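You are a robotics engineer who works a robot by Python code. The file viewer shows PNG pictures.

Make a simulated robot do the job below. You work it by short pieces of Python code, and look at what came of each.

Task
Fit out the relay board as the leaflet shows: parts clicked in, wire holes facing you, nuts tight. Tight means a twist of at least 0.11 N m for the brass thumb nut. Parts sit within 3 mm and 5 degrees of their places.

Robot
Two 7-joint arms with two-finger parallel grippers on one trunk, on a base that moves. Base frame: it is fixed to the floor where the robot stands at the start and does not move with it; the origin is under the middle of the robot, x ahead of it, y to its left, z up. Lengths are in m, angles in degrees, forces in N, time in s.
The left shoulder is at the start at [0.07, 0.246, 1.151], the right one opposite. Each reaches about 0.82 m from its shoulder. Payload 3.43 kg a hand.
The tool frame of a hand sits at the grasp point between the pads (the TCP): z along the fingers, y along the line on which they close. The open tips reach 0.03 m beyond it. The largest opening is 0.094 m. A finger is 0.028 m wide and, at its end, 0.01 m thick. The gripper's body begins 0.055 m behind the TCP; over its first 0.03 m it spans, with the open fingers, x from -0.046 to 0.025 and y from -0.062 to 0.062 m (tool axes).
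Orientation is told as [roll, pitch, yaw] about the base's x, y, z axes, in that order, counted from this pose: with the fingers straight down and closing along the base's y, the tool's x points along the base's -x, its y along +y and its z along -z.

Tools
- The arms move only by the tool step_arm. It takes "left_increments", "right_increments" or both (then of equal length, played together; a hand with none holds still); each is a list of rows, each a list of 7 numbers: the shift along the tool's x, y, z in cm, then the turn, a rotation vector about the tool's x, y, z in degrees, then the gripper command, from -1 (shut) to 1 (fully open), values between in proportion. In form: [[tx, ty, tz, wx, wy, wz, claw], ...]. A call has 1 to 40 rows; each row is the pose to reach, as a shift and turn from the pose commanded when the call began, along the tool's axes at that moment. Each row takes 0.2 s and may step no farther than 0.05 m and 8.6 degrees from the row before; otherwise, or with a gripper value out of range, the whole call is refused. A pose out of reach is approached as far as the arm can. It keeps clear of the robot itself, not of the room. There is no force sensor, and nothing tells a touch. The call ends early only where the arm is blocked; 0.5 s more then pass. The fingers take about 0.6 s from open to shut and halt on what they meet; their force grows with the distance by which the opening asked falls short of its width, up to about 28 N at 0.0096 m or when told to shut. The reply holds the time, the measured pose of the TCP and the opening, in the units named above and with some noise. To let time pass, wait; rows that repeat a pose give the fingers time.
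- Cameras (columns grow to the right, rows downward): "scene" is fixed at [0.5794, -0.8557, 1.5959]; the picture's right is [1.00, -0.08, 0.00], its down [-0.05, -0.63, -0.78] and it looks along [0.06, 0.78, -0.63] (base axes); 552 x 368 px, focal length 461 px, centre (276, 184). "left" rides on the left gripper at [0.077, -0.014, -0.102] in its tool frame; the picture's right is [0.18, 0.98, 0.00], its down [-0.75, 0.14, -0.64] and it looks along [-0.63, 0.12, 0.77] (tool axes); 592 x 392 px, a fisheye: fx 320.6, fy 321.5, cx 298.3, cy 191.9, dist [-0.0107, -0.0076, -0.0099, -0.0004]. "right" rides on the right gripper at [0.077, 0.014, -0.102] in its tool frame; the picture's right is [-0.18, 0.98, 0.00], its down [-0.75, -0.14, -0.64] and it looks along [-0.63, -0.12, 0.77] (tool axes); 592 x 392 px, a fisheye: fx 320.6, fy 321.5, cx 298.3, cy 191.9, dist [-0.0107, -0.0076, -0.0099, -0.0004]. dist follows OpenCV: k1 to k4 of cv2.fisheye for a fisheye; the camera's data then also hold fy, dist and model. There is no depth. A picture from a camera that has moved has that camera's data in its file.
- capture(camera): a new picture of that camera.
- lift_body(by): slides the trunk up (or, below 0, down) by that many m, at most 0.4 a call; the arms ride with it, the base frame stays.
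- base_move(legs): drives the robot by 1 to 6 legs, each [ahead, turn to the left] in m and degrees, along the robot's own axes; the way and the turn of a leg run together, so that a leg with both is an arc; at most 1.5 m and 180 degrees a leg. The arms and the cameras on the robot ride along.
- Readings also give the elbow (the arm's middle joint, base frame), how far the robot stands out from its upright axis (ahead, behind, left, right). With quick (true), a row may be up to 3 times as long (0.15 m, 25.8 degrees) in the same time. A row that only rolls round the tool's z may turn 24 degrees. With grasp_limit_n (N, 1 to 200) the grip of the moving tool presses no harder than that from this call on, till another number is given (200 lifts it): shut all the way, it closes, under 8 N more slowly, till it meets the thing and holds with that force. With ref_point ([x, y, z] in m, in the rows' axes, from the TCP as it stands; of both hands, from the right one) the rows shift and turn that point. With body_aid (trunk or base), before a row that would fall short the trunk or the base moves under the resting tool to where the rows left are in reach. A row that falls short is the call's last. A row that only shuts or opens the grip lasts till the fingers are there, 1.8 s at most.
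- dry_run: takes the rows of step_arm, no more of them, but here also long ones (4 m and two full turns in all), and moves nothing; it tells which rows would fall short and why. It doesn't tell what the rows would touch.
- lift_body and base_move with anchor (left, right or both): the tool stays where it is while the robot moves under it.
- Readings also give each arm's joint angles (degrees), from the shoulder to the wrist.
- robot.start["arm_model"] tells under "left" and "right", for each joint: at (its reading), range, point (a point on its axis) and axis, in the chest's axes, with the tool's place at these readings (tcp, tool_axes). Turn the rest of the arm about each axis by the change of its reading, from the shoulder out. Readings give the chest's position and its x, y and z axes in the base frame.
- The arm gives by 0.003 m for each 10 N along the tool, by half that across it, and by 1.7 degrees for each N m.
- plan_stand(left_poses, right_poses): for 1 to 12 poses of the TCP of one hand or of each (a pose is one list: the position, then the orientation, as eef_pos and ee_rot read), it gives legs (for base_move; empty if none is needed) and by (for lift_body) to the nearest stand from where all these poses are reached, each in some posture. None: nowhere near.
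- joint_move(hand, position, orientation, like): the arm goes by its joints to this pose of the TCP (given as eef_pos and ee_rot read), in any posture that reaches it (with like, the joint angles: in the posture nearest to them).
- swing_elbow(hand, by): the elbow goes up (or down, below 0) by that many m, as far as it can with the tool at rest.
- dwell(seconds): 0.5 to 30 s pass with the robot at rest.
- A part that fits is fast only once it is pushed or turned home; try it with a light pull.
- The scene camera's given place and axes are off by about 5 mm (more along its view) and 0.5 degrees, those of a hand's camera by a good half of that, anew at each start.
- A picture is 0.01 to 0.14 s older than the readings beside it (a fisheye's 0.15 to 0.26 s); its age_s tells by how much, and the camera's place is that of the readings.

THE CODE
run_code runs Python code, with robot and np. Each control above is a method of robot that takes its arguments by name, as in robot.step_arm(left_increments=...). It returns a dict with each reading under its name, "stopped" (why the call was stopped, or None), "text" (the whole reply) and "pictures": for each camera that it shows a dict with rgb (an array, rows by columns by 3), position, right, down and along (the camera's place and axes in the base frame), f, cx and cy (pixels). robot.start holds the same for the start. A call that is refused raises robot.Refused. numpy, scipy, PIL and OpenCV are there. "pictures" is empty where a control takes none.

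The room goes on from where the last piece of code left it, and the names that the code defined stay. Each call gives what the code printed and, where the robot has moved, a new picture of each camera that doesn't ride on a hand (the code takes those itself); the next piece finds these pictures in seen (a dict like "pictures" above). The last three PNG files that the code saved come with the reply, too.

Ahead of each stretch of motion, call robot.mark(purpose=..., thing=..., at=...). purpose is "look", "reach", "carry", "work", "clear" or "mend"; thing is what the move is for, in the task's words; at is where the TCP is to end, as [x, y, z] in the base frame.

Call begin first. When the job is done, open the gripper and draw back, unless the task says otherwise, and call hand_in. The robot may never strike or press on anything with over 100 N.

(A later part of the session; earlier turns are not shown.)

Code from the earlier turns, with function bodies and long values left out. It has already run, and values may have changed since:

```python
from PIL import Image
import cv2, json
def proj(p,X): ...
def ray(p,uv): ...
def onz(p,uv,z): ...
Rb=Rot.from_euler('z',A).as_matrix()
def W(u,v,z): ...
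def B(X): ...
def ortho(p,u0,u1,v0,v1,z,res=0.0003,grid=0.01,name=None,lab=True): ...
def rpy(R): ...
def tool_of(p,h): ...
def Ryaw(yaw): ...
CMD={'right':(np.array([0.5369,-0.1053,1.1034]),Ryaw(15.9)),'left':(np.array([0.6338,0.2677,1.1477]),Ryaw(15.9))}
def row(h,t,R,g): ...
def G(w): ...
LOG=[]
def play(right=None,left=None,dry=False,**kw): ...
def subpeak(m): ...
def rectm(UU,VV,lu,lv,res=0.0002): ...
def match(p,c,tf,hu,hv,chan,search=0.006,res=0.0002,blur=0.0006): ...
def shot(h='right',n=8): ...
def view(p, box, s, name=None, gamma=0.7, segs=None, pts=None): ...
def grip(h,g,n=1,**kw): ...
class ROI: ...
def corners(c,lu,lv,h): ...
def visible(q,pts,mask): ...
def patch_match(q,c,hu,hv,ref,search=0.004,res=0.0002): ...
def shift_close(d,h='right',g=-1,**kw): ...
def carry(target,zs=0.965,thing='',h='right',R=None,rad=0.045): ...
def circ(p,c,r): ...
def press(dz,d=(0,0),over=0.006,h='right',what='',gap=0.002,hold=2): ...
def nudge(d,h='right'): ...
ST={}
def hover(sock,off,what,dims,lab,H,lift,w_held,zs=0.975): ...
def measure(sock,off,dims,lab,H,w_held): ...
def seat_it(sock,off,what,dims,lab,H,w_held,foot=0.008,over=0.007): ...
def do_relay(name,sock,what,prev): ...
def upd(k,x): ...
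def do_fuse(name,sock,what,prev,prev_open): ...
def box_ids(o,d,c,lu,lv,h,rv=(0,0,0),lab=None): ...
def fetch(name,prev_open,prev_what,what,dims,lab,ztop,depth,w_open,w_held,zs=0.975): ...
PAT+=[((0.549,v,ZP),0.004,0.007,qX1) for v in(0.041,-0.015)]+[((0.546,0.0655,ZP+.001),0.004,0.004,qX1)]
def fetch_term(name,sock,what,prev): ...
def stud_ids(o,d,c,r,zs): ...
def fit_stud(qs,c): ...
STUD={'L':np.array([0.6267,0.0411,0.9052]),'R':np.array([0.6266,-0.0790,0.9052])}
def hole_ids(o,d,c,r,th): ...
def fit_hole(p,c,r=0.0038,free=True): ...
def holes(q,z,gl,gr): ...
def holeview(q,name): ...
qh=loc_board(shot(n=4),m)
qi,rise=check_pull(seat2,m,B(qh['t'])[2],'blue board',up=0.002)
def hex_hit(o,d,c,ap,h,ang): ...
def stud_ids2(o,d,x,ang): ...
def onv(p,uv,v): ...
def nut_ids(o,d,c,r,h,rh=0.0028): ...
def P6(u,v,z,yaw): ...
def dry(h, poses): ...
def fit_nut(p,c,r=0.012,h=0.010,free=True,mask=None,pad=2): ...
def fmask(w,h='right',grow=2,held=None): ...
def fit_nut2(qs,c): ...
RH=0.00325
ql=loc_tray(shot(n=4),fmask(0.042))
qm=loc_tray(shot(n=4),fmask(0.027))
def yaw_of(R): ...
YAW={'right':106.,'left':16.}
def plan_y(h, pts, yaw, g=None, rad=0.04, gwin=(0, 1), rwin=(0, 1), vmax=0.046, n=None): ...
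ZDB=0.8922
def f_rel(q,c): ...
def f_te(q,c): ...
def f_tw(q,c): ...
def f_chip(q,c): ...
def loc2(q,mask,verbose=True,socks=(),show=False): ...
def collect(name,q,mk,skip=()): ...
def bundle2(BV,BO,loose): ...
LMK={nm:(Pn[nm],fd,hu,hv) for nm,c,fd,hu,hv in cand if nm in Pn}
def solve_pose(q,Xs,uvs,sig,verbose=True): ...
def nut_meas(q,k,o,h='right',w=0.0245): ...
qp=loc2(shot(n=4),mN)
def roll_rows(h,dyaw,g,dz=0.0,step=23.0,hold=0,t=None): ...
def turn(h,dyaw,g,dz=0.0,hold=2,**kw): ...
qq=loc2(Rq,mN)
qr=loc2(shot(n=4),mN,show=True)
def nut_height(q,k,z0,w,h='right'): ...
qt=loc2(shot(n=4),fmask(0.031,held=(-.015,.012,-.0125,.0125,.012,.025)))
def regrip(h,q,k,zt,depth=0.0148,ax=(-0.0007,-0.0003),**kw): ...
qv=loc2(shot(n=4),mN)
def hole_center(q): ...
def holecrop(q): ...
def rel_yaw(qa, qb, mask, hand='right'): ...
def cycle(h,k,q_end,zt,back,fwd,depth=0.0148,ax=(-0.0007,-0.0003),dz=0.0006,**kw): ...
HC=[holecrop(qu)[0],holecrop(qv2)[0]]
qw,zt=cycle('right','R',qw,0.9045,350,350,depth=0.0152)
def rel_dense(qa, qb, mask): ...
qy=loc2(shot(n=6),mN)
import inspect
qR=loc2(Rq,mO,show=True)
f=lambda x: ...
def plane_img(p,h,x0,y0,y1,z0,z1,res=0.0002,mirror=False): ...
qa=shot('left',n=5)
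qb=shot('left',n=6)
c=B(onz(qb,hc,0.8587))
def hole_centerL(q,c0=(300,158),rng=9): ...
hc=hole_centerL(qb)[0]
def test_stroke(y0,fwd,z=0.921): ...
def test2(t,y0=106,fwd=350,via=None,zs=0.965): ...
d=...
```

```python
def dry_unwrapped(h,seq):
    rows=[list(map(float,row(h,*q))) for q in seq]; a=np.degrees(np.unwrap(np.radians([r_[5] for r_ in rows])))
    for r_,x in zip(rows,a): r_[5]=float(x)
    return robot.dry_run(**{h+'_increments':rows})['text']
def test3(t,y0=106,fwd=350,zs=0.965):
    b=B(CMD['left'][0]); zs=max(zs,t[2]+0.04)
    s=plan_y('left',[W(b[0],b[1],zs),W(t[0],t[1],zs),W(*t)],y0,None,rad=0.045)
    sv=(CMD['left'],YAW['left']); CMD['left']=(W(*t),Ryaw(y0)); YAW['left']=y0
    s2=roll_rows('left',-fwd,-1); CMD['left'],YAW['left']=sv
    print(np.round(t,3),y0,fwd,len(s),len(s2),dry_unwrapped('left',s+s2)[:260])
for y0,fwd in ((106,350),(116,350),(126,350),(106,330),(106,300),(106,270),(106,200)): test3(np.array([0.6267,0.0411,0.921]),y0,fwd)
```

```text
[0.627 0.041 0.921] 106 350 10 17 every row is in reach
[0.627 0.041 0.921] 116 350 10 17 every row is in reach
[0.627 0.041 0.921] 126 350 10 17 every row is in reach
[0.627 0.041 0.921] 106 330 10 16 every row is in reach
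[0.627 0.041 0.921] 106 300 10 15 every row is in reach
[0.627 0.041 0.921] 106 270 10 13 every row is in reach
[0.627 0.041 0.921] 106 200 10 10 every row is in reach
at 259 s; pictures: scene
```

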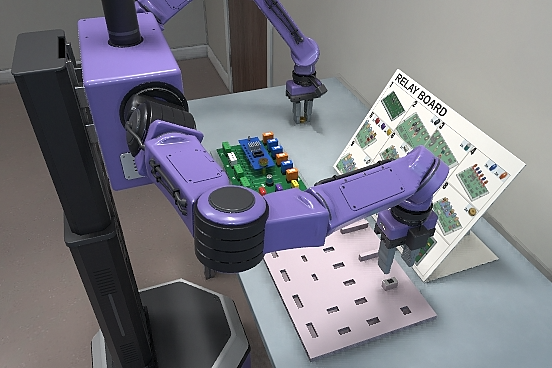

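```python
oL_=np.array([-0.0006,0.0004,0.0144]); offb=B(Ryaw(106)@oL_); print(offb)
tgt=np.array(STUD['L'])+[0,0,0.0147]-offb-np.array([0.0018,0.0015,-0.001])
r=carry(tgt,zs=0.968,thing='second brass thumb nut to the left stud',h='left')
print(r['left_joint angles'],r["left joints allow a turn about the tool's z of"])
mNL=fmask(0.0245,'left',held=(-.015,.013,-.0125,.0125,.012,.027)); mOL=fmask(0.039,'left',held=(-.015,.013,-.0125,.0125,.012,.027))
q0_=shot('left',n=8); print(hole_centerL(q0_))
view(q0_,(0,0,592,392),2,'a.png',gamma=0.85)
try:
    qc=loc2(q0_,mNL,show=True)
    c=B(qc['t']+qc['R']@oL_); print('nut-stud',np.round((c-STUD['L'])*1000,2))
    view(qc,(235,75,365,205),7,'b.png',segs=[circ(qc,c,0.0122),circ(qc,np.r_[STUD['L'][:2],ZDB],0.003),circ(qc,STUD['L'],0.002)])
except Exception as e: print(repr(e))
```

```text
[-0.0004  0.0006 -0.0144]
left t 261.8 cmd [0.6253 0.039  0.9353] read-cmd mm [ 1.8  2.  -0.4] rot [-0.1, -0.1, 106.0] w 0.0243
[162.1, -11.2, 33.3, 132.4, 6.0, -30.9, 134.5] [360.0, -40.0]
cam tcp - cmd mm [ 1.4  3.1 -1.2] [ -0.02   0.1  106.07]
(array([299.61, 167.  ]), np.float32(0.30851275))
loc n 3 shift mm [ 0.27 -0.1  -1.46] deg [ 0.06 -0.06 -0.09] med px 0.48
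   K1 [ 0.24 -0.15];   K2 [-0.11  0.2 ];   X1 [-0.07 -0.05];
true tcp [0.6272 0.0422 0.9327] err mm [ 1.9   3.18 -2.63] rpy [ -0.08   0.04 105.98]
nut-stud [ 0.12  1.67 13.07]
at 262 s; pictures: scene, a.png, b.png
```

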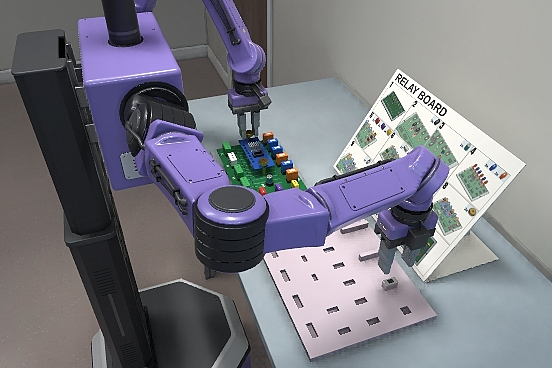

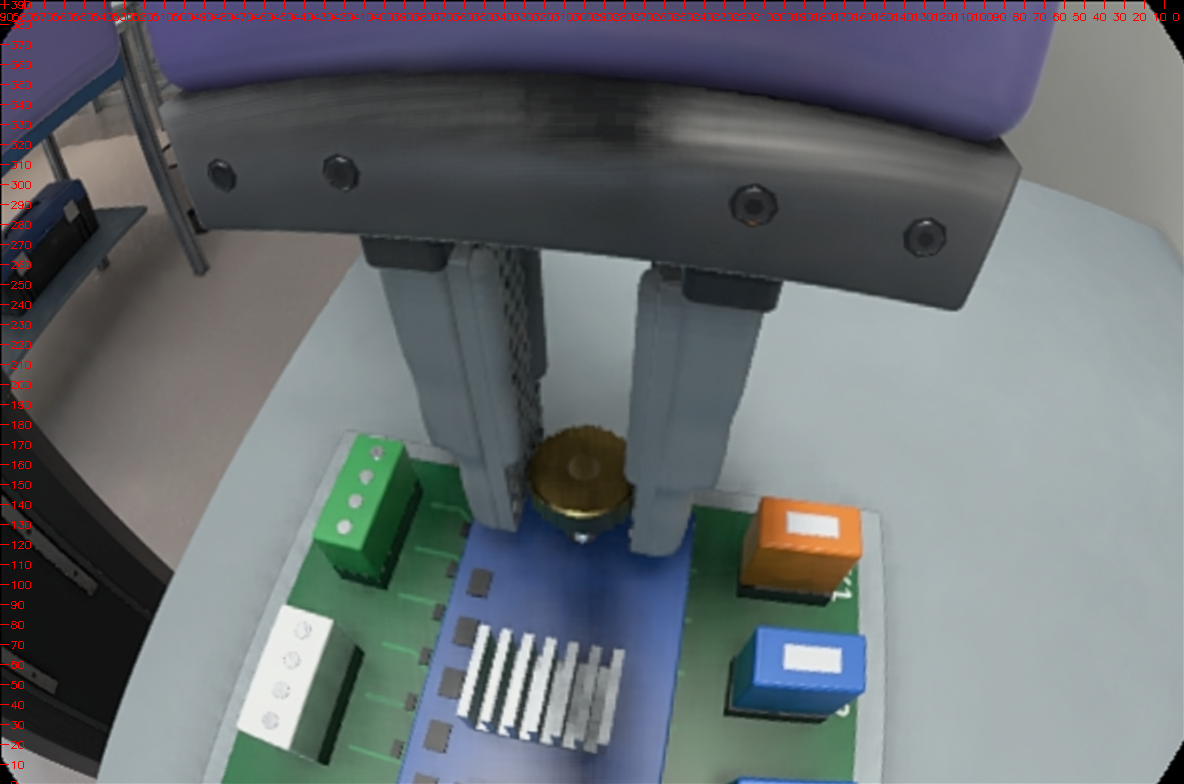

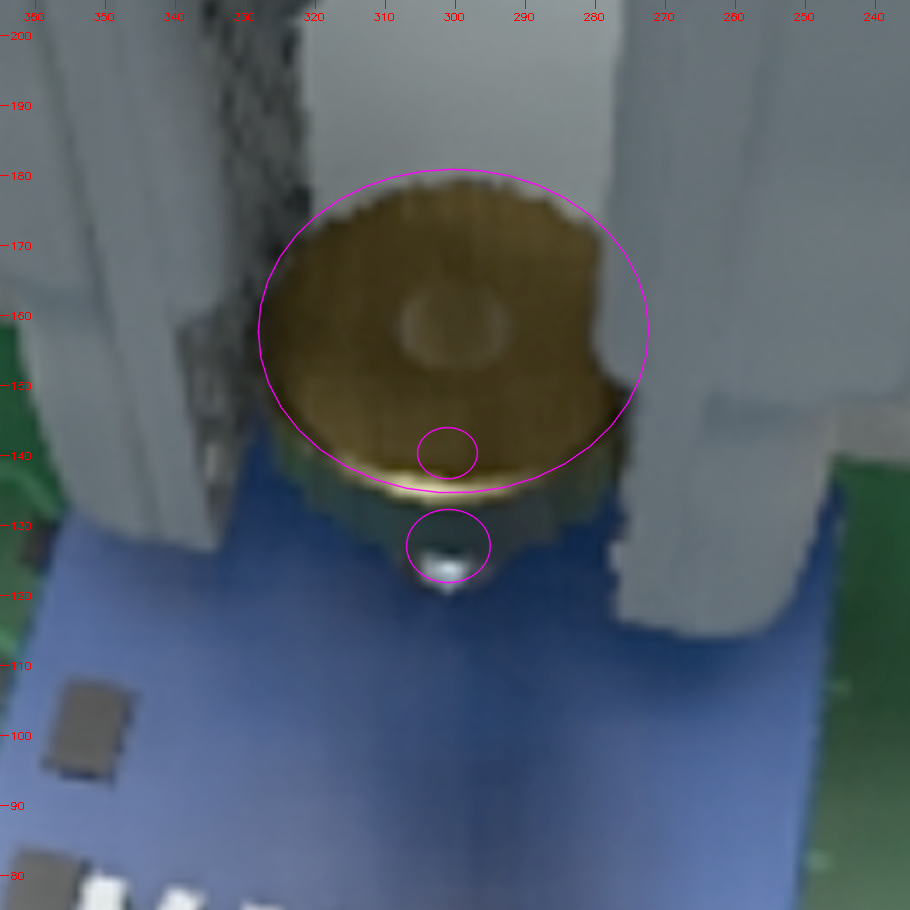

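```python
P_=[]
for i in range(16):
    p=robot.capture(camera='left')['pictures']['left']; t,R=tool_of(p,'left'); P_.append(np.r_[(B(t)-B(CMD['left'][0]))*1000,rpy(R)])
P_=np.array(P_); print(P_.mean(0),P_.std(0))
for k,(c,fd,hu,hv) in LMK.items():
    vis=visible(qc,corners(c,2*hu,2*hv,0),mNL).all()
    if vis:
        Y,sc=fd(qc,c); print(k,c,np.round((Y-c)*1000,2),round(float(sc),3))
    else: print(k,'not visible')
for i,(c,hu,hv,ref) in enumerate(PAT):
    if visible(qc,corners(c,2*hu,2*hv,0),mNL).all():
        Y,sc=patch_match(qc,c,hu,hv,ref,search=0.0015); print(i,c,np.round((Y-c)*1000,2),round(float(sc),3))
print(holes,RH); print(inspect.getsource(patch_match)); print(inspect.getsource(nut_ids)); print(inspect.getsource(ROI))
```

```text
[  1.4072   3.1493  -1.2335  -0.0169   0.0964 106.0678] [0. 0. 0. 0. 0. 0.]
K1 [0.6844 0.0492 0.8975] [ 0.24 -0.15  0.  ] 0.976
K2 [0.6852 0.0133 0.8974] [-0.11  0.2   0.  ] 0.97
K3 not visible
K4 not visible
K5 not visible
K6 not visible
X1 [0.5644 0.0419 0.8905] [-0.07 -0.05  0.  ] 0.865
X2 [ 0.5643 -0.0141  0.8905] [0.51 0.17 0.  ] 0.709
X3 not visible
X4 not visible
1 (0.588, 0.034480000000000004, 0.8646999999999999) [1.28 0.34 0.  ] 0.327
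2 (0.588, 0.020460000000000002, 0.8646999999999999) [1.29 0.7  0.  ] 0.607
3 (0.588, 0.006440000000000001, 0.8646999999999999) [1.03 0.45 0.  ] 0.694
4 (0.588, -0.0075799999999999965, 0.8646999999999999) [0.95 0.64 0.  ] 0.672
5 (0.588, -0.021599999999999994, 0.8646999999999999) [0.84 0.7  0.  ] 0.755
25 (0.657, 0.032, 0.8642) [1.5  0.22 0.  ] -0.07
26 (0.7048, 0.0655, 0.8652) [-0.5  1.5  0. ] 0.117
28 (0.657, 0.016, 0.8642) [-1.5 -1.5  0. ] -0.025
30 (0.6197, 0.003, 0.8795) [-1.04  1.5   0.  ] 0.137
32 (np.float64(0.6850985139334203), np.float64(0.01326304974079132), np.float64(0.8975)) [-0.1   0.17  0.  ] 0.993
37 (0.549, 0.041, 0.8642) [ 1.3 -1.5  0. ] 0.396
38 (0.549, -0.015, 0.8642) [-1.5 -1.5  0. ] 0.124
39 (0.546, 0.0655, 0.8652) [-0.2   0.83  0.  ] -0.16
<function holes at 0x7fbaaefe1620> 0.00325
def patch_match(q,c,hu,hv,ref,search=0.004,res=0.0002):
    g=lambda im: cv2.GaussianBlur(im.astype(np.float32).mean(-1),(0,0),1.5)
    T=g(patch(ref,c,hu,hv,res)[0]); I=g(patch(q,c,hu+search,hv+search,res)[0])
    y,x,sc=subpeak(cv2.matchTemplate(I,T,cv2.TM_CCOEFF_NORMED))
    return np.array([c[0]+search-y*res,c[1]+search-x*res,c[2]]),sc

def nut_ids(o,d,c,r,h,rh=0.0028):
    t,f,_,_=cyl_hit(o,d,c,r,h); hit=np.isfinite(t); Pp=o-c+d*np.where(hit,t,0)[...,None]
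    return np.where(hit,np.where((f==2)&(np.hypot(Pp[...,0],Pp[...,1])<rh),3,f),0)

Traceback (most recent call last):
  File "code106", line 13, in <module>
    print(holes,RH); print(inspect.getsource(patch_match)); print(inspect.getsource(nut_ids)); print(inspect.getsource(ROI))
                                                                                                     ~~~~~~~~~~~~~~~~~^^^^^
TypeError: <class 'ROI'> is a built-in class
at 262 s; pictures: none, as the robot has not moved
```

```python
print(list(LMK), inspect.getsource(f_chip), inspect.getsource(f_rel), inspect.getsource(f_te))
cands={k:globals()[k] for k in ('qi','qh','qg','qDB','qn','qz','qR') if k in globals()}
for k,p in cands.items(): print(k,B(p['position']),rpy(p['R']) if 'R' in p else None, proj(p,W(0.6267,0.0411,ZDB)))
ims=[ortho(p,0.592,0.662,-0.025,0.06,ZDB,res=0.0002) for p in (qc,qi,qh)]
ims=[np.clip(255*(i/255.)**0.7,0,255).astype(np.uint8) for i in ims]
Image.fromarray(np.hstack(ims)).save('a.png')
```

```text
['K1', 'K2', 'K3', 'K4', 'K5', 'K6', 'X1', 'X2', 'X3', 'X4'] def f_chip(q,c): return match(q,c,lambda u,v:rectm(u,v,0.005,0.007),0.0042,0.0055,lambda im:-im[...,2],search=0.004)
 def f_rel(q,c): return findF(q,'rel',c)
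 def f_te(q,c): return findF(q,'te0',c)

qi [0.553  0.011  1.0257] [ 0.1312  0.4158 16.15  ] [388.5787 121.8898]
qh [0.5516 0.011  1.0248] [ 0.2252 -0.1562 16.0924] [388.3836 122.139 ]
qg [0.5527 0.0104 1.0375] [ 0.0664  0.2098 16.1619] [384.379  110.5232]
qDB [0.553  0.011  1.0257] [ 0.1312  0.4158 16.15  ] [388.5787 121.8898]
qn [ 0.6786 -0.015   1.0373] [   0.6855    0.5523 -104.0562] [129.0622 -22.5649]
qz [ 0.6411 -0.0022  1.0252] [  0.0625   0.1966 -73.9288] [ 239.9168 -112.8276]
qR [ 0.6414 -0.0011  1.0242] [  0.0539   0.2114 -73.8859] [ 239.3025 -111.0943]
at 262 s; pictures: a.png
```

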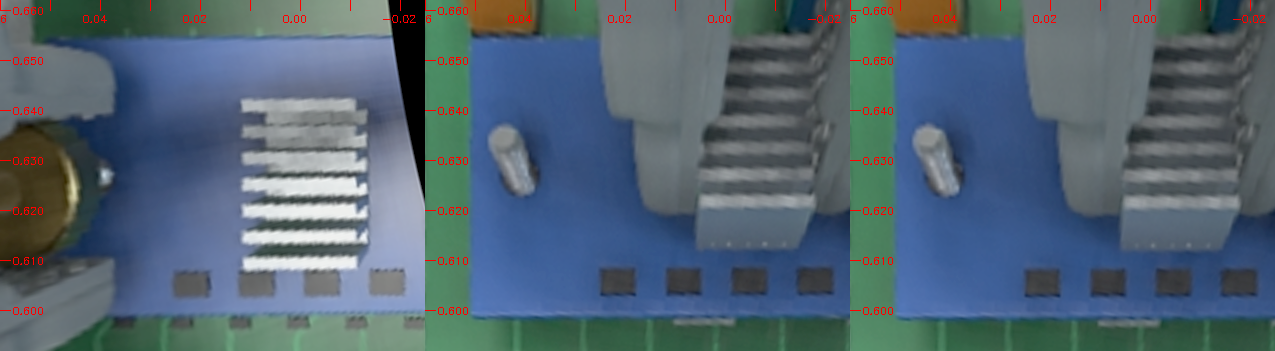

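```python
from scipy.ndimage import map_coordinates
from scipy.optimize import least_squares
def outline(q,c,angs,mask=None,chan='chroma'):
    im=q['rgb'].astype(np.float32)
    g=(im[...,0]-im[...,2]) if chan=='chroma' else im[...,2]
    c0=proj(q,W(*c)); out=[]
    for a in angs:
        d=np.array([np.cos(np.radians(a)),np.sin(np.radians(a))]); s=np.arange(15,42,0.1)
        prof=np.mean([map_coordinates(g,[c0[1]+s*d[1]+k*d[0],c0[0]+s*d[0]-k*d[1]],order=3) for k in(-1,0,1)],0)
        from scipy.ndimage import gaussian_filter1d
        gr=-gaussian_filter1d(prof,7,order=1) if chan=='chroma' else gaussian_filter1d(prof,7,order=1)
        out.append(c0+s[np.argmax(gr)]*d)
    return np.array(out)
ims=[]
for nm_,q,c in (('qa',qa,np.array([0.8332,0.1562,0.8587])),('qR',qR,np.r_[STUD['R'][:2],0.9048])):
    o_=outline(q,c,np.arange(-10,191,10)); Xp=np.array([B(x) for x in onz(q,o_,c[2])])
    so=least_squares(lambda x:(np.hypot(Xp[:,0]-x[0],Xp[:,1]-x[1])-x[2])*1000,[c[0],c[1],0.012],loss='soft_l1',f_scale=0.15,x_scale=0.001)
    print(nm_,so.x*1000,np.round(so.fun,2))
    h=proj(q,W(*c)); ims.append(view(q,(h[0]-38,h[1]-42,h[0]+38,h[1]+32),8,pts=o_)[:590,:606])
Image.fromarray(np.hstack(ims)).save('a.png')
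```

```text
qa [833.3564 155.4645  12.2641] [-0.07  0.11  0.09 -0.02 -0.04  0.01 -0.11 -0.02  0.13 -0.09  0.07 -0.08  0.04 -0.04  0.1   0.03 -0.08 -0.    0.09 -0.02 -0.05]
qR [626.7951 -79.9639  12.1794] [ 0.35 -0.08 -0.11 -0.06  0.13 -0.21 -0.04  0.26 -0.02  0.16  0.1  -0.14  0.04 -0.12 -0.07  0.09 -0.07 -0.07  0.31  0.08 -0.13]
at 262 s; pictures: a.png
```

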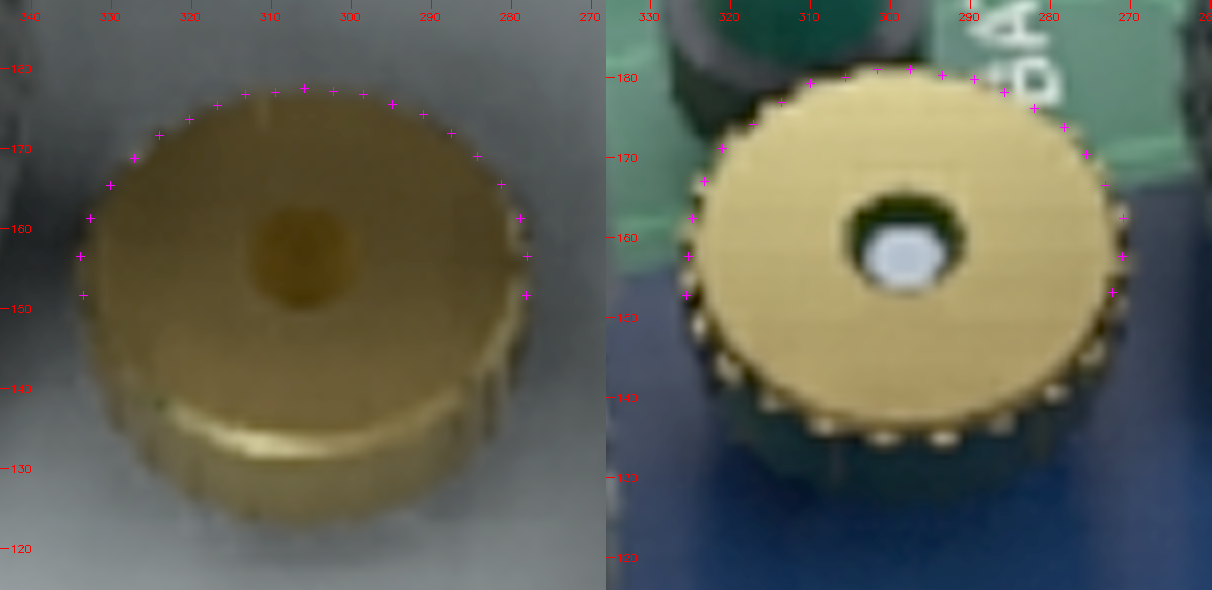

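```python
from scipy.ndimage import gaussian_filter1d
def outline2(q,c0,angs,kind):
    im=q['rgb'].astype(np.float32); g=-(im[...,2]/(im[...,0]+im[...,1]+10)) if kind=='ratio' else (im[...,0]-im[...,2] if kind=='chroma' else -im[...,2])
    out=[]
    for a in angs:
        d=np.array([np.cos(np.radians(a)),np.sin(np.radians(a))]); s=np.arange(20,36,0.1)
        prof=np.mean([map_coordinates(g,[c0[1]+s*d[1]+k*d[0],c0[0]+s*d[0]-k*d[1]],order=3) for k in(-1.5,-.75,0,.75,1.5)],0)
        out.append(c0+s[np.argmax(-gaussian_filter1d(prof,8,order=1))]*d)
    return np.array(out)
def size_depth(q,hc,kind,r=0.0122,h=0.0102,top=0.0005):
    c0=hc+[0,-6]; far=outline2(q,c0,np.arange(55,126,7),kind); near=outline2(q,c0,np.arange(235,306,7),kind)
    def f(x):
        a=np.array([B(p) for p in onz(q,far,x[2]-top)]); b=np.array([B(p) for p in onz(q,near,x[2]-h)])
        return np.r_[np.hypot(*(a[:,:2]-x[:2]).T)-r,np.hypot(*(b[:,:2]-x[:2]).T)-r]*1000
    z0=B(q['t'])[2]-0.014; x0=np.r_[B(onz(q,hc,z0))[:2],z0]
    so=least_squares(f,x0,x_scale=0.001,loss='soft_l1',f_scale=0.2); o=q['R'].T@(W(*so.x)-q['t'])
    oh=q['R'].T@(onz(q,hc,so.x[2])-q['t'])
    return np.round(o*1000,2),np.round(oh*1000,2),round(so.x[2],4),np.std(so.fun).round(2),np.vstack([far,near])
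ims=[]
for nm_,q,hc in (('ql',ql,hole_center(ql)),('qm',qm,hole_center(qm)),('qa',qa,hole_centerL(qa)[0]),('qb',qb,hole_centerL(qb)[0])):
    for kind in ('ratio','chroma','blue'):
        o=size_depth(q,hc,kind); print(nm_,kind,o[:4])
    ims.append(view(q,(hc[0]-36,hc[1]-42,hc[0]+36,hc[1]+30),5,pts=o[4])[:355,:355])
Image.fromarray(np.hstack(ims)).save('a.png')
print('right nut hole on planes',[np.round(B(onz(qR,hole_center(qR),z))-np.r_[STUD['R'][:2],0],4) for z in (0.9048,0.9058,0.9068)])
```

```text
ql ratio (array([-5.8 , -0.27, 18.41]), array([-5.23, -0.09, 18.41]), np.float64(0.8544), np.float64(0.12))
ql chroma (array([-5.98, -0.24, 18.82]), array([-5.51, -0.14, 18.82]), np.float64(0.854), np.float64(0.09))
ql blue (array([-5.73, -0.09, 18.47]), array([-5.27, -0.1 , 18.46]), np.float64(0.8544), np.float64(0.37))
qm ratio (array([-5.06, -1.25, 17.98]), array([-4.53, -0.9 , 17.98]), np.float64(0.8543), np.float64(0.11))
qm chroma (array([-5.27, -1.09, 18.36]), array([-4.79, -0.95, 18.36]), np.float64(0.8539), np.float64(0.06))
qm blue (array([-5.19, -1.44, 18.38]), array([-4.81, -0.96, 18.38]), np.float64(0.8539), np.float64(0.28))
qa ratio (array([-3.11,  3.49, 20.6 ]), array([-2.92,  3.53, 20.6 ]), np.float64(0.8535), np.float64(0.09))
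qa chroma (array([-2.86,  3.48, 20.12]), array([-2.61,  3.46, 20.12]), np.float64(0.8539), np.float64(0.07))
qa blue (array([-2.47,  3.43, 19.63]), array([-2.29,  3.39, 19.63]), np.float64(0.8544), np.float64(0.14))
qb ratio (array([-5.  ,  1.1 , 20.96]), array([-4.94,  1.26, 20.96]), np.float64(0.8521), np.float64(0.11))
qb chroma (array([-4.57,  1.07, 20.18]), array([-4.42,  1.16, 20.18]), np.float64(0.8529), np.float64(0.08))
qb blue (array([-4.24,  1.03, 19.82]), array([-4.18,  1.11, 19.82]), np.float64(0.8533), np.float64(0.19))
right nut hole on planes [array([ 0.0001, -0.0014,  0.9048]), array([ 0.0002, -0.0007,  0.9058]), array([ 0.0003, -0.0001,  0.9068])]
at 262 s; pictures: a.png
```

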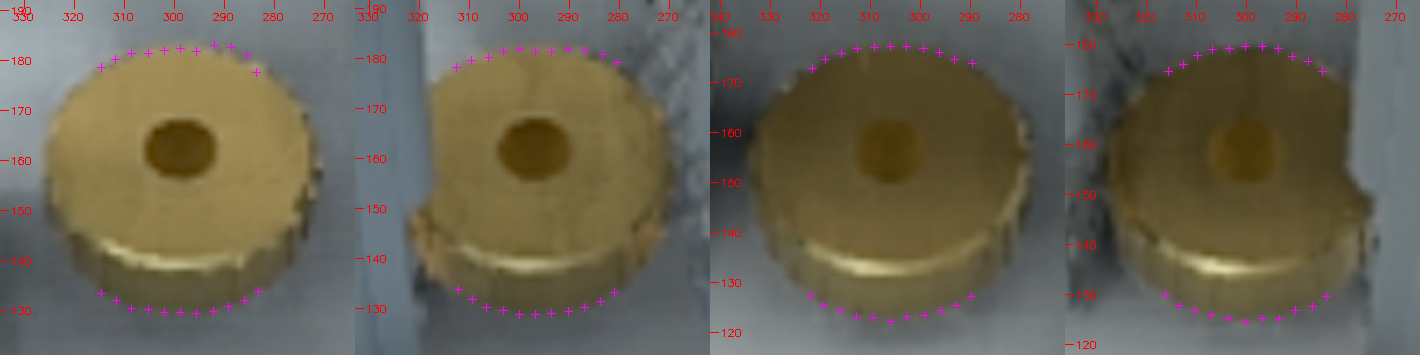

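```python
for r in LOG[-28:-3]: print(r['time'],np.round(B(r['right_eef_pos']),4),r['right_ee_rot'][2],r['right_gripper_width'])
def axis_height(q,hc,k):
    d=ray(q,hc); o=q['position']; a=W(*STUD[k][:2],0); s=((a-o)[:2]@d[:2])/(d[:2]@d[:2]); X=o+s*d
    return X[2],np.linalg.norm((X-a)[:2])
for n_ in ('qn','qo','qp','qq','qr','qt','qu','qv','qv2','qw','qx','qy','qz','qR'):
    q=globals()[n_]
    if not isinstance(q,dict) or 't' not in q: continue
    hc=hole_center(q); z,e=axis_height(q,hc,'R')
    print(n_,'cmd',np.round(B(q['cmd'][0]),4),'tcp',np.round(B(q['t']),4),'yaw',np.round(rpy(q['R'])[2]),'loc' if 'obs' in q else '   ',np.round(hc,1),'top-on-axis',round(z,4),round(e*1000,2),'depth',round((B(q['t'])[2]-z)*1000,1))
```

```text
200.9 [ 0.6256 -0.0803  0.928 ] -103.9 0.024
201.8 [ 0.6257 -0.0791  0.925 ] -103.9 0.0241
205.6 [ 0.6259 -0.0796  0.9242] -23.9 0.024
207.3 [ 0.6257 -0.0806  0.9233] -94.0 0.024
207.9 [ 0.6279 -0.082   0.9197] -94.0 0.031
211.8 [ 0.6259 -0.0801  0.9217] -103.5 0.031
212.7 [ 0.6253 -0.0808  0.9244] -103.8 0.0243
217.0 [ 0.6265 -0.0789  0.9228] -94.3 0.0235
217.8 [ 0.6257 -0.0797  0.9227] -93.9 0.0314
222.1 [ 0.6244 -0.08    0.9223] -83.8 0.0314
223.1 [ 0.626  -0.0799  0.9232] -83.8 0.0241
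227.4 [ 0.6267 -0.0794  0.9214] -74.3 0.0236
228.0 [ 0.6259 -0.0804  0.9237] -73.9 0.0314
232.1 [ 0.6251 -0.0809  0.9228] -83.8 0.0314
233.2 [ 0.6261 -0.08    0.9226] -83.7 0.0239
237.5 [ 0.6262 -0.0801  0.9195] -74.3 0.024
238.5 [ 0.6269 -0.0818  0.9216] -74.0 0.0314
242.6 [ 0.6266 -0.0802  0.9208] -83.8 0.0314
243.7 [ 0.6254 -0.0797  0.9207] -83.8 0.0246
248.0 [ 0.626  -0.0793  0.9213] -73.8 0.0245
249.0 [ 0.6249 -0.0794  0.9214] -73.9 0.031
250.3 [ 0.6253 -0.0796  0.9211] -23.7 0.031
251.4 [ 0.6265 -0.0811  0.9206] -23.7 0.0235
253.1 [ 0.6255 -0.0805  0.9217] -73.9 0.0242
253.7 [ 0.6256 -0.0812  0.9207] -73.9 0.0309
qn cmd [ 0.6262 -0.0787  0.9338] tcp [ 0.6281 -0.0745  0.9323] yaw -104.0     [296.7 161.7] top-on-axis 0.9143 1.82 depth 18.0
qo cmd [ 0.6257 -0.0817  0.9328] tcp [ 0.6275 -0.0776  0.9311] yaw -104.0 loc [296.9 161.7] top-on-axis 0.9172 0.17 depth 13.9
qp cmd [ 0.6257 -0.0817  0.9243] tcp [ 0.6275 -0.0773  0.9245] yaw -104.0 loc [296.7 160.6] top-on-axis 0.9095 0.51 depth 15.0
qq cmd [ 0.6257 -0.0817  0.9231] tcp [ 0.6262 -0.0782  0.9224] yaw -24.0 loc [296.9 162.2] top-on-axis 0.9101 0.25 depth 12.3
qr cmd [ 0.6257 -0.0817  0.9211] tcp [ 0.6273 -0.0777  0.9213] yaw -94.0 loc [296.5 162.9] top-on-axis 0.9086 0.2 depth 12.6
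qt cmd [ 0.6257 -0.0817  0.9211] tcp [ 0.6282 -0.0786  0.9194] yaw -106.0 loc [293.8 164.8] top-on-axis 0.9086 0.42 depth 10.8
qu cmd [ 0.6247 -0.0815  0.9248] tcp [ 0.6268 -0.0787  0.9235] yaw -104.0 loc [295.8 157.6] top-on-axis 0.9085 0.45 depth 15.1
qv cmd [ 0.6247 -0.0815  0.9236] tcp [ 0.6277 -0.0761  0.9221] yaw -95.0 loc [297.3 163.6] top-on-axis 0.9077 0.24 depth 14.4
qv2 cmd [ 0.6247 -0.0815  0.9236] tcp [ 0.6271 -0.0793  0.9224] yaw -94.0     [297.3 163.6] top-on-axis 0.9125 0.77 depth 9.9
qw cmd [ 0.6245 -0.0814  0.9213] tcp [ 0.6271 -0.0783  0.92  ] yaw -74.0 loc [296.8 160.9] top-on-axis 0.9068 0.37 depth 13.2
qx cmd [ 0.6245 -0.0814  0.9213] tcp [ 0.6267 -0.0791  0.9208] yaw -74.0     [298.3 161.2] top-on-axis 0.9092 0.72 depth 11.5
qy cmd [ 0.6245 -0.0814  0.9213] tcp [ 0.6273 -0.0788  0.9197] yaw -73.0 loc [296.4 160. ] top-on-axis 0.9066 0.42 depth 13.1
qz cmd [ 0.6245 -0.0814  0.9213] tcp [ 0.626  -0.0797  0.9208] yaw -74.0     [298.2 160.2] top-on-axis 0.9096 0.15 depth 11.2
qR cmd [ 0.6245 -0.0814  0.9213] tcp [ 0.6264 -0.0786  0.9198] yaw -74.0 loc [298.2 160.2] top-on-axis 0.9068 0.3 depth 13.0
at 262 s; pictures: none, as the robot has not moved
```

```python
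t,R=CMD['left']; t2=t+Rb@np.array([-0.0001,-0.0009,0])
robot.mark(purpose='carry',thing='second brass thumb nut onto the left stud',at=(t2-[0,0,0.007]).tolist())
r=play(left=[(t2-[0,0,z],R,-1) for z in (0,0.0005,0.003,0.0055,0.007,0.007,0.007)])
def locL(q,mask,verbose=True):
    q0=q
    lm=dict(LMK)
    for i in range(4): lm[f'c{i}']=(np.array([0.6053,0.0213-0.01303*i,ZDB+0.001]),lambda q,c:match(q,c,lambda u,v:rectm(u,v,0.005,0.007),0.0037,0.0052,lambda im:-im[...,2],search=0.003),0.003,0.004)
    for it in range(2):
        Xs=[];uvs=[];sg=[];nm=[]
        for k,(c,fd,hu,hv) in lm.items():
            if visible(q,corners(c,2*hu,2*hv,0),mask).all():
                Y,sc=fd(q,c)
                if sc>(0.65 if k[0] in 'Xc' else 0.85) and np.abs(Y-c).max()<(0.004 if it==0 else 0.0012): Xs.append(c); uvs.append(proj(q,Rb@Y)); sg.append(0.3 if sc>0.85 else 0.6); nm.append(k)
        q=solve_pose(q0,Xs,uvs,sg,verbose and it==1)
    q['err']=B(q['t'])-B(q['cmd'][0]); q['obs']=(nm,np.array(Xs),np.array(uvs))
    if verbose:
        print(*[f"{n_}{np.round((B(onz(q,uv,c[2]))-c)[:2]*1000,2)}" for n_,c,uv in zip(nm,Xs,uvs)])
        print('true tcp',B(q['t']),'err mm',np.round(q['err']*1000,2),'rpy',np.round(rpy(q['R']),2))
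    return q
qc2=locL(q0_,mNL)
q1_=shot('left',n=8); qd2=locL(q1_,mNL)
a=view(qc2,(255,105,345,195),7); b=view(qd2,(255,105,345,195),7); Image.fromarray(np.hstack([a,b])).save('a.png')
for q in (qc2,qd2): print(axis_height(q,np.array([300.1,158.6]),'L'))
```

```text
left t 263.3 cmd [0.6252 0.0381 0.9283] read-cmd mm [ 1.6  1.2 -0.1] rot [-0.1, -0.1, 106.1] w 0.0243
loc n 8 shift mm [-0.52 -0.18 -0.79] deg [-0.06 -0.28 -0.17] med px 0.33
K1[ 0.3  -0.17] K2[-0.08  0.03] X1[-0.32 -0.19] X2[ 0.11 -0.06] c0[-0.    0.01] c1[-0.21  0.04] c2[-0.01  0.1 ] c3[0.27 0.1 ]
true tcp [0.6269 0.0419 0.9331] err mm [ 1.61  2.91 -2.17] rpy [ -0.29   0.15 105.9 ]
cam tcp - cmd mm [ 0.4  2.4 -0.6] [ -0.02   0.06 106.09]
loc n 8 shift mm [ 1.34  0.09 -0.76] deg [-0.05 -0.22 -0.12] med px 0.5
K1[ 0.33 -0.15] K2[-0.08  0.06] X1[-0.28 -0.17] X2[0.22 0.06] c0[0.08 0.06] c1[-0.27 -0.03] c2[-0.1   0.01] c3[0.33 0.13]
true tcp [0.6274 0.0405 0.9268] err mm [ 2.25  2.38 -1.47] rpy [ -0.24   0.11 105.97]
(np.float64(0.920529520343655), np.float64(0.0002303127224298999))
(np.float64(0.9120182496582208), np.float64(0.00048171084199293967))
at 263 s; pictures: scene, a.png
```

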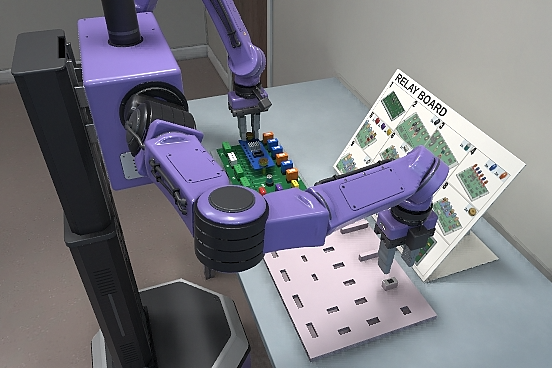

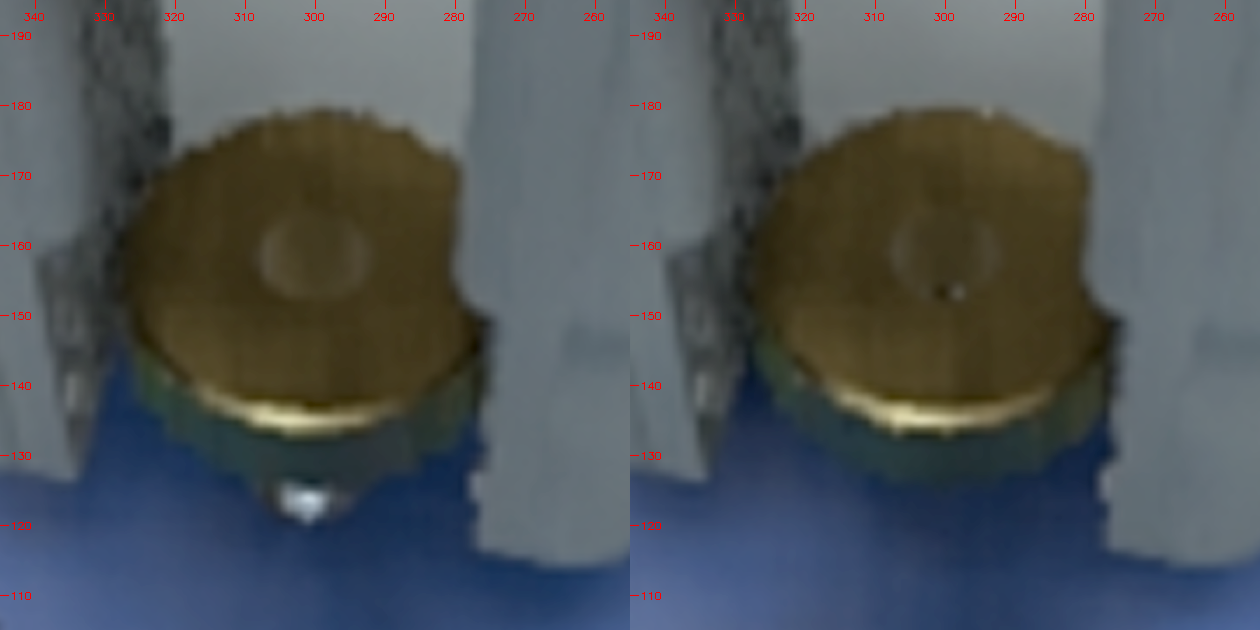

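```python
t,R=CMD['left']; t2=t-[0,0,0.0034]
robot.mark(purpose='work',thing='second brass thumb nut: screw on',at=t2.tolist())
seq=[(t-[0,0,0.002],R,-1),(t2,R,-1)]+roll_rows('left',-334,-1,hold=3,t=t2)
print(dry_unwrapped('left',seq))
r=play(left=seq); YAW['left']-=334; print(r['left_joint angles'],r["left joints allow a turn about the tool's z of"])
q2_=shot('left',n=8); view(q2_,(0,0,592,392),2,'b.png',gamma=0.85)
qe2=locL(q2_,mNL)
a=view(qd2,(255,105,345,195),7); b=view(qe2,(255,105,345,195),7); Image.fromarray(np.hstack([a,b])).save('a.png')
```

```text
every row is in reach
left t 267.6 cmd [0.6252 0.0381 0.9249] read-cmd mm [ 1.5  2.4 -0.1] rot [0.1, 0.1, 131.6] w 0.0235
[108.7, 34.3, 67.7, 131.9, -61.4, -84.6, -126.0] [50.0, -360.0]
cam tcp - cmd mm [ 0.9  1.7 -0.9] [  0.02   0.13 131.71]
loc n 4 shift mm [ 1.88  1.79 -0.43] deg [-0.26  0.02  0.3 ] med px 0.95
K1[0.04 0.04] X2[-0.54 -0.61] X3[-0.07  0.5 ] c3[ 0.42 -0.3 ]
true tcp [0.6276 0.0409 0.9233] err mm [ 2.39  2.82 -1.57] rpy [  0.16   0.36 132.02]
at 268 s; pictures: scene, b.png, a.png
```

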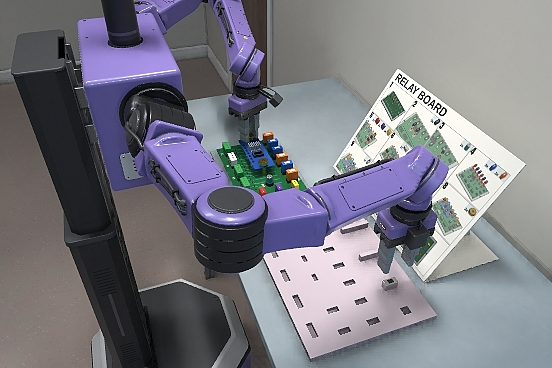

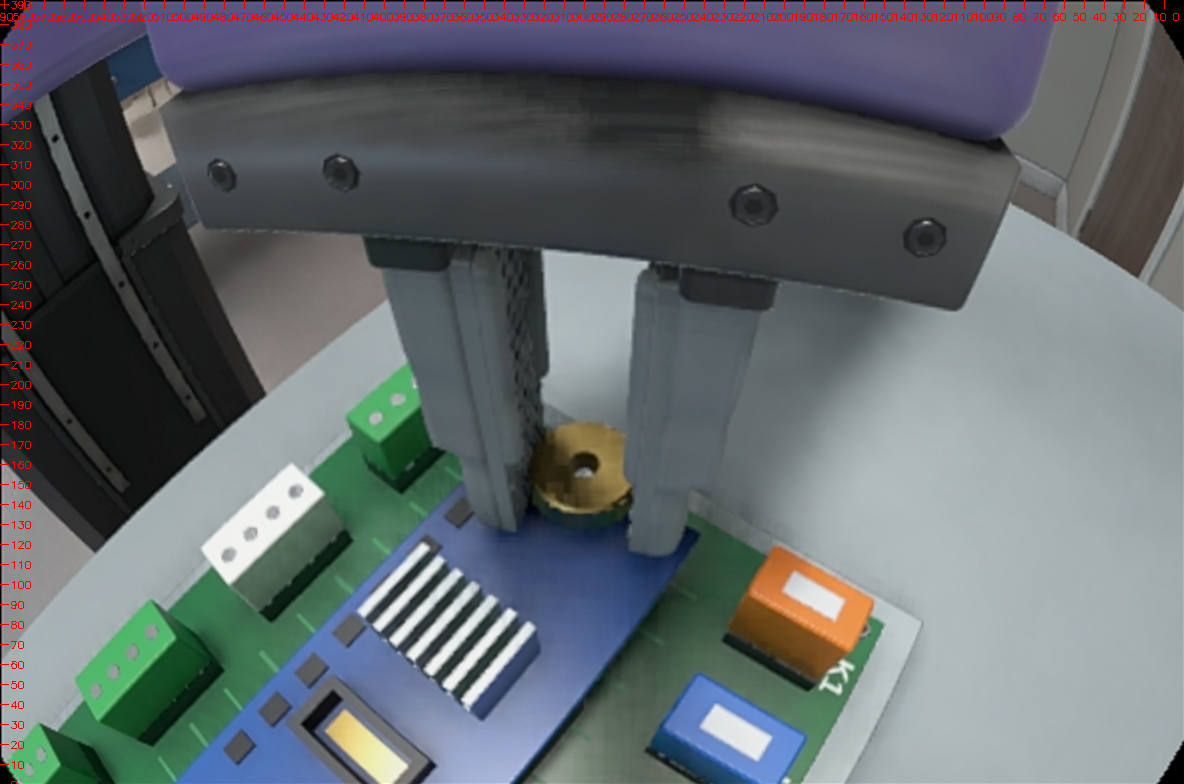

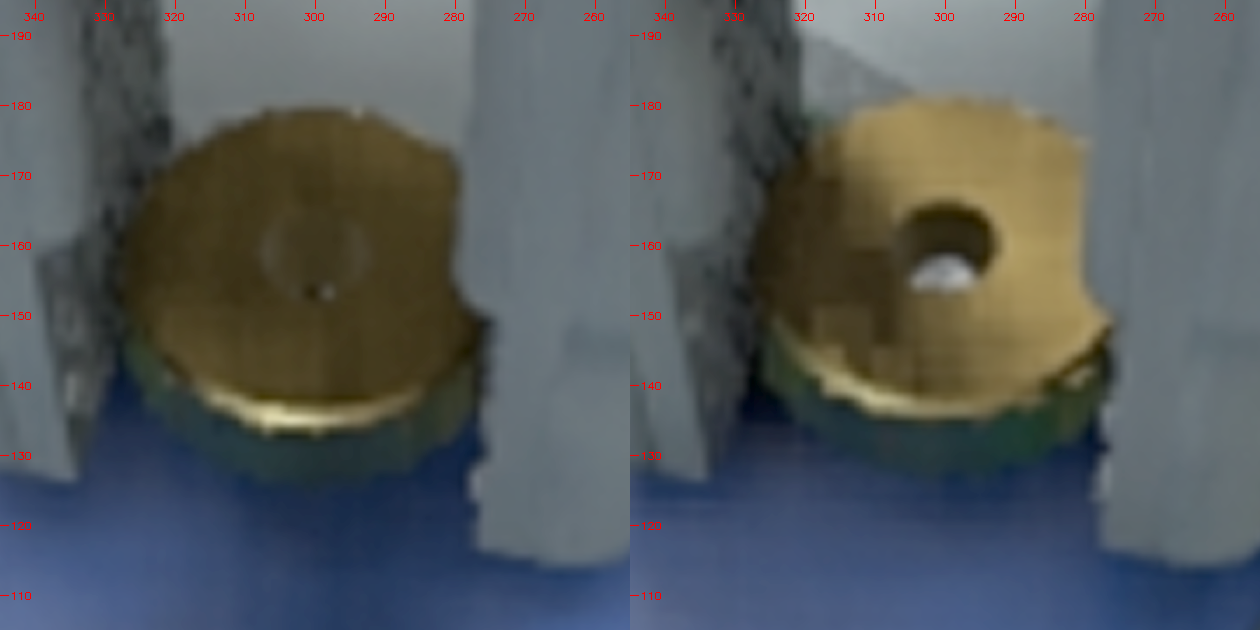

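```python
def holecrop2(q,c):
    xs=c[0]+11-np.arange(176)/8; ys=c[1]+11-np.arange(176)/8; X_,Y_=np.meshgrid(xs,ys)
    im=cv2.remap(q['rgb'],X_.astype(np.float32),Y_.astype(np.float32),cv2.INTER_CUBIC).astype(np.float32)
    im=np.clip(255*(im/np.percentile(im,90))**0.6,0,255).astype(np.uint8)
    for k in range(-8,9,2): cv2.line(im,(0,88+k*8),(8 if k else 20,88+k*8),(255,0,0),1)
    return im
row1=[holecrop2(q,hole_center(q)) for q in (qp,qq,qr,qt,qv,qw,qy)]
row2=[holecrop2(qd2,np.array([300.1,158.7])),holecrop2(qe2,np.array([300.0,160.2]))]; row2+=[row2[0]*0]*5
Image.fromarray(np.vstack([np.hstack(row1),np.hstack(row2)])).save('a.png')
print(hole_center(qe2),axis_height(qe2,np.array([300.0,160.2]),'L'), len(HC))
Image.fromarray(np.hstack(HC[-6:])).save('b.png')
```

```text
[299.6143 161.1223] (np.float64(0.9097979918979516), np.float64(0.0004026045449507185)) 8
at 268 s; pictures: a.png, b.png
```

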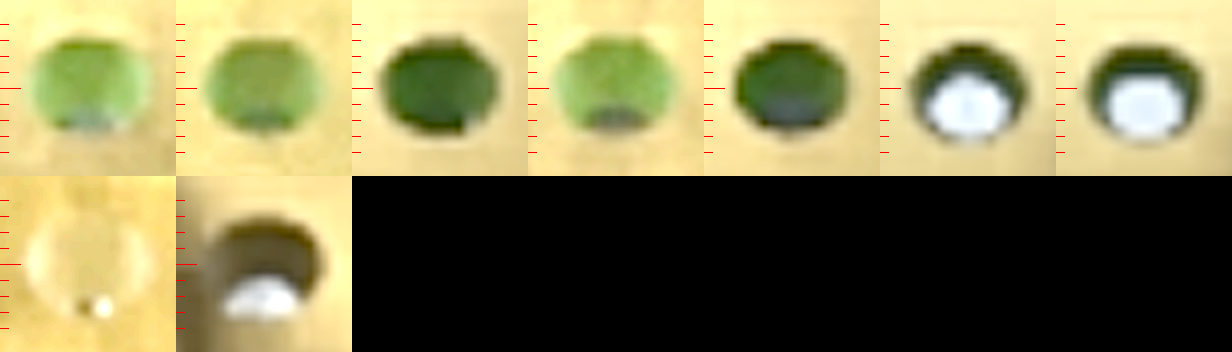

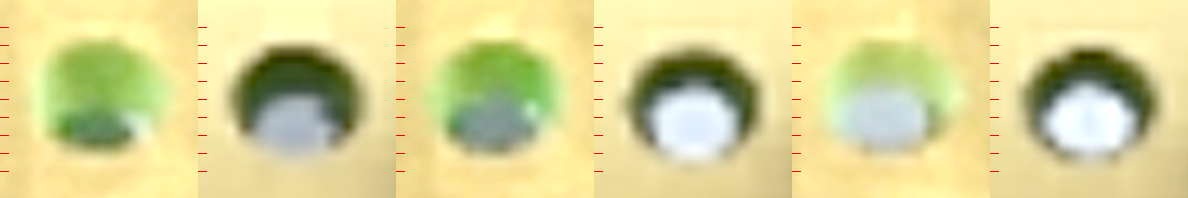

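```python
HL=[]
def nut_hole(q):
    # hole centre from the nut's far outline, which keeps its contrast in any light
    im=q['rgb'].astype(np.float32); g=im[...,0]-im[...,2]; xs=np.arange(286,315,2.); ys=np.arange(168,192,0.1); e=[]
    for x in xs:
        p=np.mean([map_coordinates(g,[ys,np.full_like(ys,x+k)],order=3) for k in(-1,0,1)],0); e.append(ys[np.argmax(-gaussian_filter1d(p,8,order=1))])
    e=np.array(e); so=least_squares(lambda c:c[1]+21.0-(xs-c[0])**2*0.0150-e,[300,159],loss='soft_l1',f_scale=0.3); return so.x+[0.5,0]
print([nut_hole(q) for q in (qb,qc2,qd2,qe2)])
def cycleL(zt,back,fwd,dz=0.0006,depth=0.0143,release=True,hold=3,**kw):
    h='left'
    robot.mark(purpose='work',thing='second brass thumb nut: screw on',at=CMD[h][0].tolist())
    if release: grip(h,G(0.031))
    turn(h,back,G(0.031),hold=3)
    q=locL(shot(h,n=3),mOL); ST['open']=q
    regrip(h,q,'L',zt,depth,(-0.0005,0.0004),**kw); ST['shut']=shot(h,n=4)
    r=turn(h,-fwd,-1,dz=dz,hold=hold)
    q2=shot(h,n=6); ST['end']=q2
    for p in (q,q2): HL.append(holecrop2(p,nut_hole(p)))
    Image.fromarray(np.hstack(HL[-8:])).save('a.png'); print('hole px',nut_hole(q),nut_hole(ST['shut']),nut_hole(q2))
    return q2
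HL.append(holecrop2(qe2,nut_hole(qe2)))
print(dry_unwrapped('left',roll_rows('left',350,-1)))
qf2=cycleL(0.9097,350,350)
Image.fromarray(np.hstack([view(p,(255,105,345,195),5) for p in (ST['open'],ST['shut'],qf2)])).save('b.png')
```

```text
[array([300.4543, 158.3442]), array([300.1778, 158.1212]), array([300.4522, 158.5117]), array([300.563 , 160.1117])]
every row is in reach
left t 268.6 cmd [0.6252 0.0381 0.9249] read-cmd mm [ 1.9  1.1 -0.2] rot [-0.1, -0.1, 132.0] w 0.0309
left t 272.7 cmd [0.6252 0.0381 0.9249] read-cmd mm [ 1.2  0.5 -0. ] rot [0.1, -0.1, 121.9] w 0.0309
joints [161.5, -14.3, 32.8, 131.8, 10.9, -29.1, 145.6]
cam tcp - cmd mm [ 0.1  0.7 -0.7] [  0.06   0.05 122.11]
loc n 4 shift mm [ 1.1   0.98 -0.67] deg [-0.01 -0.54 -0.09] med px 0.45
K1[ 0.25 -0.  ] K2[-0.28  0.07] X2[-0.21 -0.05] c3[ 0.17 -0.02]
true tcp [0.6275 0.0398 0.9232] err mm [ 2.26  1.73 -1.67] rpy [ -0.46   0.21 122.02]
regrip shift [-0.37  0.92  0.77]
left t 273.6 cmd [0.6248 0.039  0.9257] read-cmd mm [3.  0.3 0. ] rot [0.1, -0.1, 121.9] w 0.0242
cam tcp - cmd mm [ 0.8  1.3 -0.1] [  0.19   0.   122.15]
left t 277.9 cmd [0.6248 0.039  0.9251] read-cmd mm [ 1.3  1.2 -0.8] rot [-0.2, -0.1, 132.0] w 0.0241
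joints [108.4, 34.4, 67.8, 132.2, -61.8, -85.0, -125.1]
cam tcp - cmd mm [1.3 1.  0. ] [ -0.13   0.06 132.15]
hole px [300.4187 161.76  ] [300.6147 158.539 ] [300.5009 158.5133]
at 278 s; pictures: scene, a.png, b.png
```

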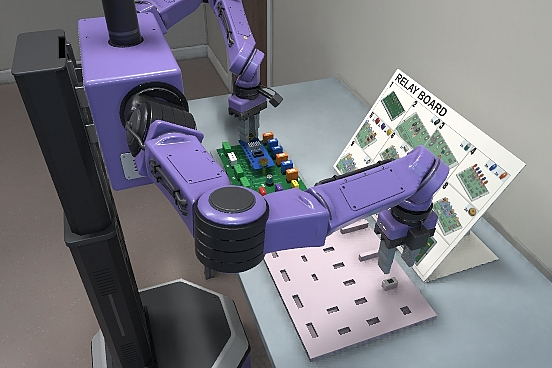

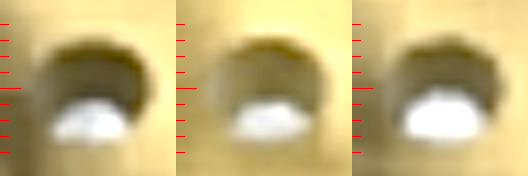

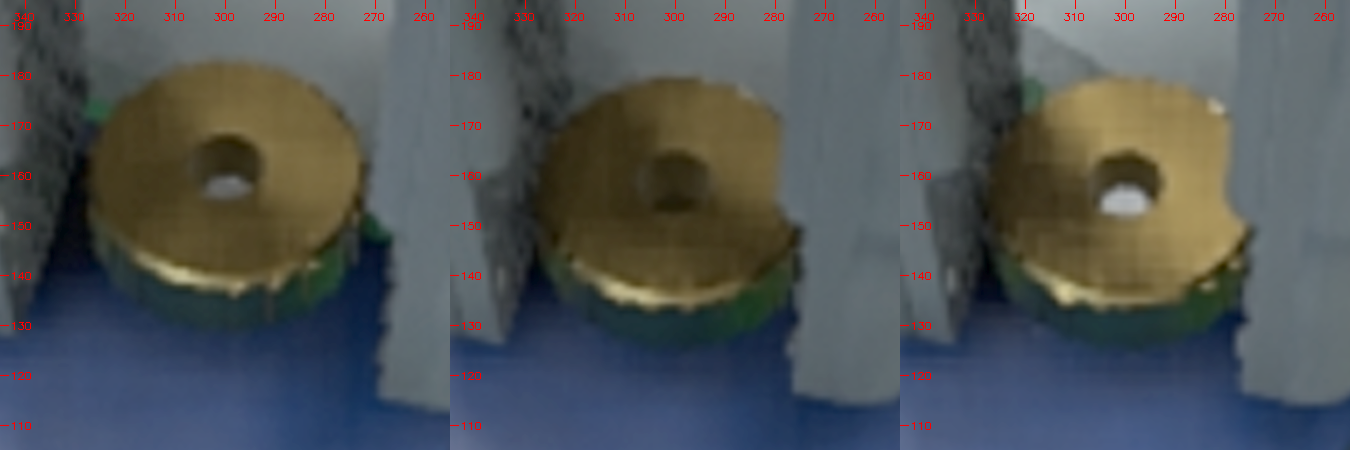

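```python
qg2=cycleL(0.9088,350,350)
Image.fromarray(np.hstack([view(p,(255,105,345,195),5) for p in (ST['open'],ST['shut'],qg2)])).save('b.png')
```

```text
left t 278.9 cmd [0.6248 0.039  0.9251] read-cmd mm [0.1 1.4 0.2] rot [-0.2, -0.1, 132.0] w 0.0304
left t 283.0 cmd [0.6248 0.039  0.9251] read-cmd mm [ 2.2  1.8 -0.5] rot [0.2, -0.3, 122.1] w 0.0304
joints [161.4, -14.1, 32.6, 131.9, 10.5, -29.2, 146.0]
cam tcp - cmd mm [ 1.6  0.5 -0.5] [  0.07  -0.1  122.13]
loc n 4 shift mm [ 0.11  1.18 -1.11] deg [ 0.02 -0.5  -0.09] med px 0.46
K1[ 0.26 -0.02] K2[-0.27  0.1 ] X2[-0.21 -0.07] c3[ 0.17 -0.01]
true tcp [0.6275 0.0408 0.9232] err mm [ 2.71  1.77 -1.9 ] rpy [ -0.41   0.01 122.04]
regrip shift [-0.42 -0.09 -0.07]
left t 283.8 cmd [0.6248 0.039  0.9251] read-cmd mm [ 1.8  1.6 -0.6] rot [-0.1, 0.0, 122.1] w 0.0246
cam tcp - cmd mm [ 0.5  0.8 -1.2] [ -0.09   0.22 122.2 ]
left t 288.1 cmd [0.6248 0.039  0.9245] read-cmd mm [ 1.9  1.5 -0.3] rot [0.0, -0.1, 132.0] w 0.0244
joints [107.8, 34.7, 68.3, 132.0, -61.6, -85.4, -125.3]
cam tcp - cmd mm [ 1.4 -0.3 -2. ] [  0.1    0.22 132.14]
hole px [301.2969 158.9962] [300.5878 159.0092] [300.6497 158.6455]
at 288 s; pictures: scene, a.png, b.png
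```

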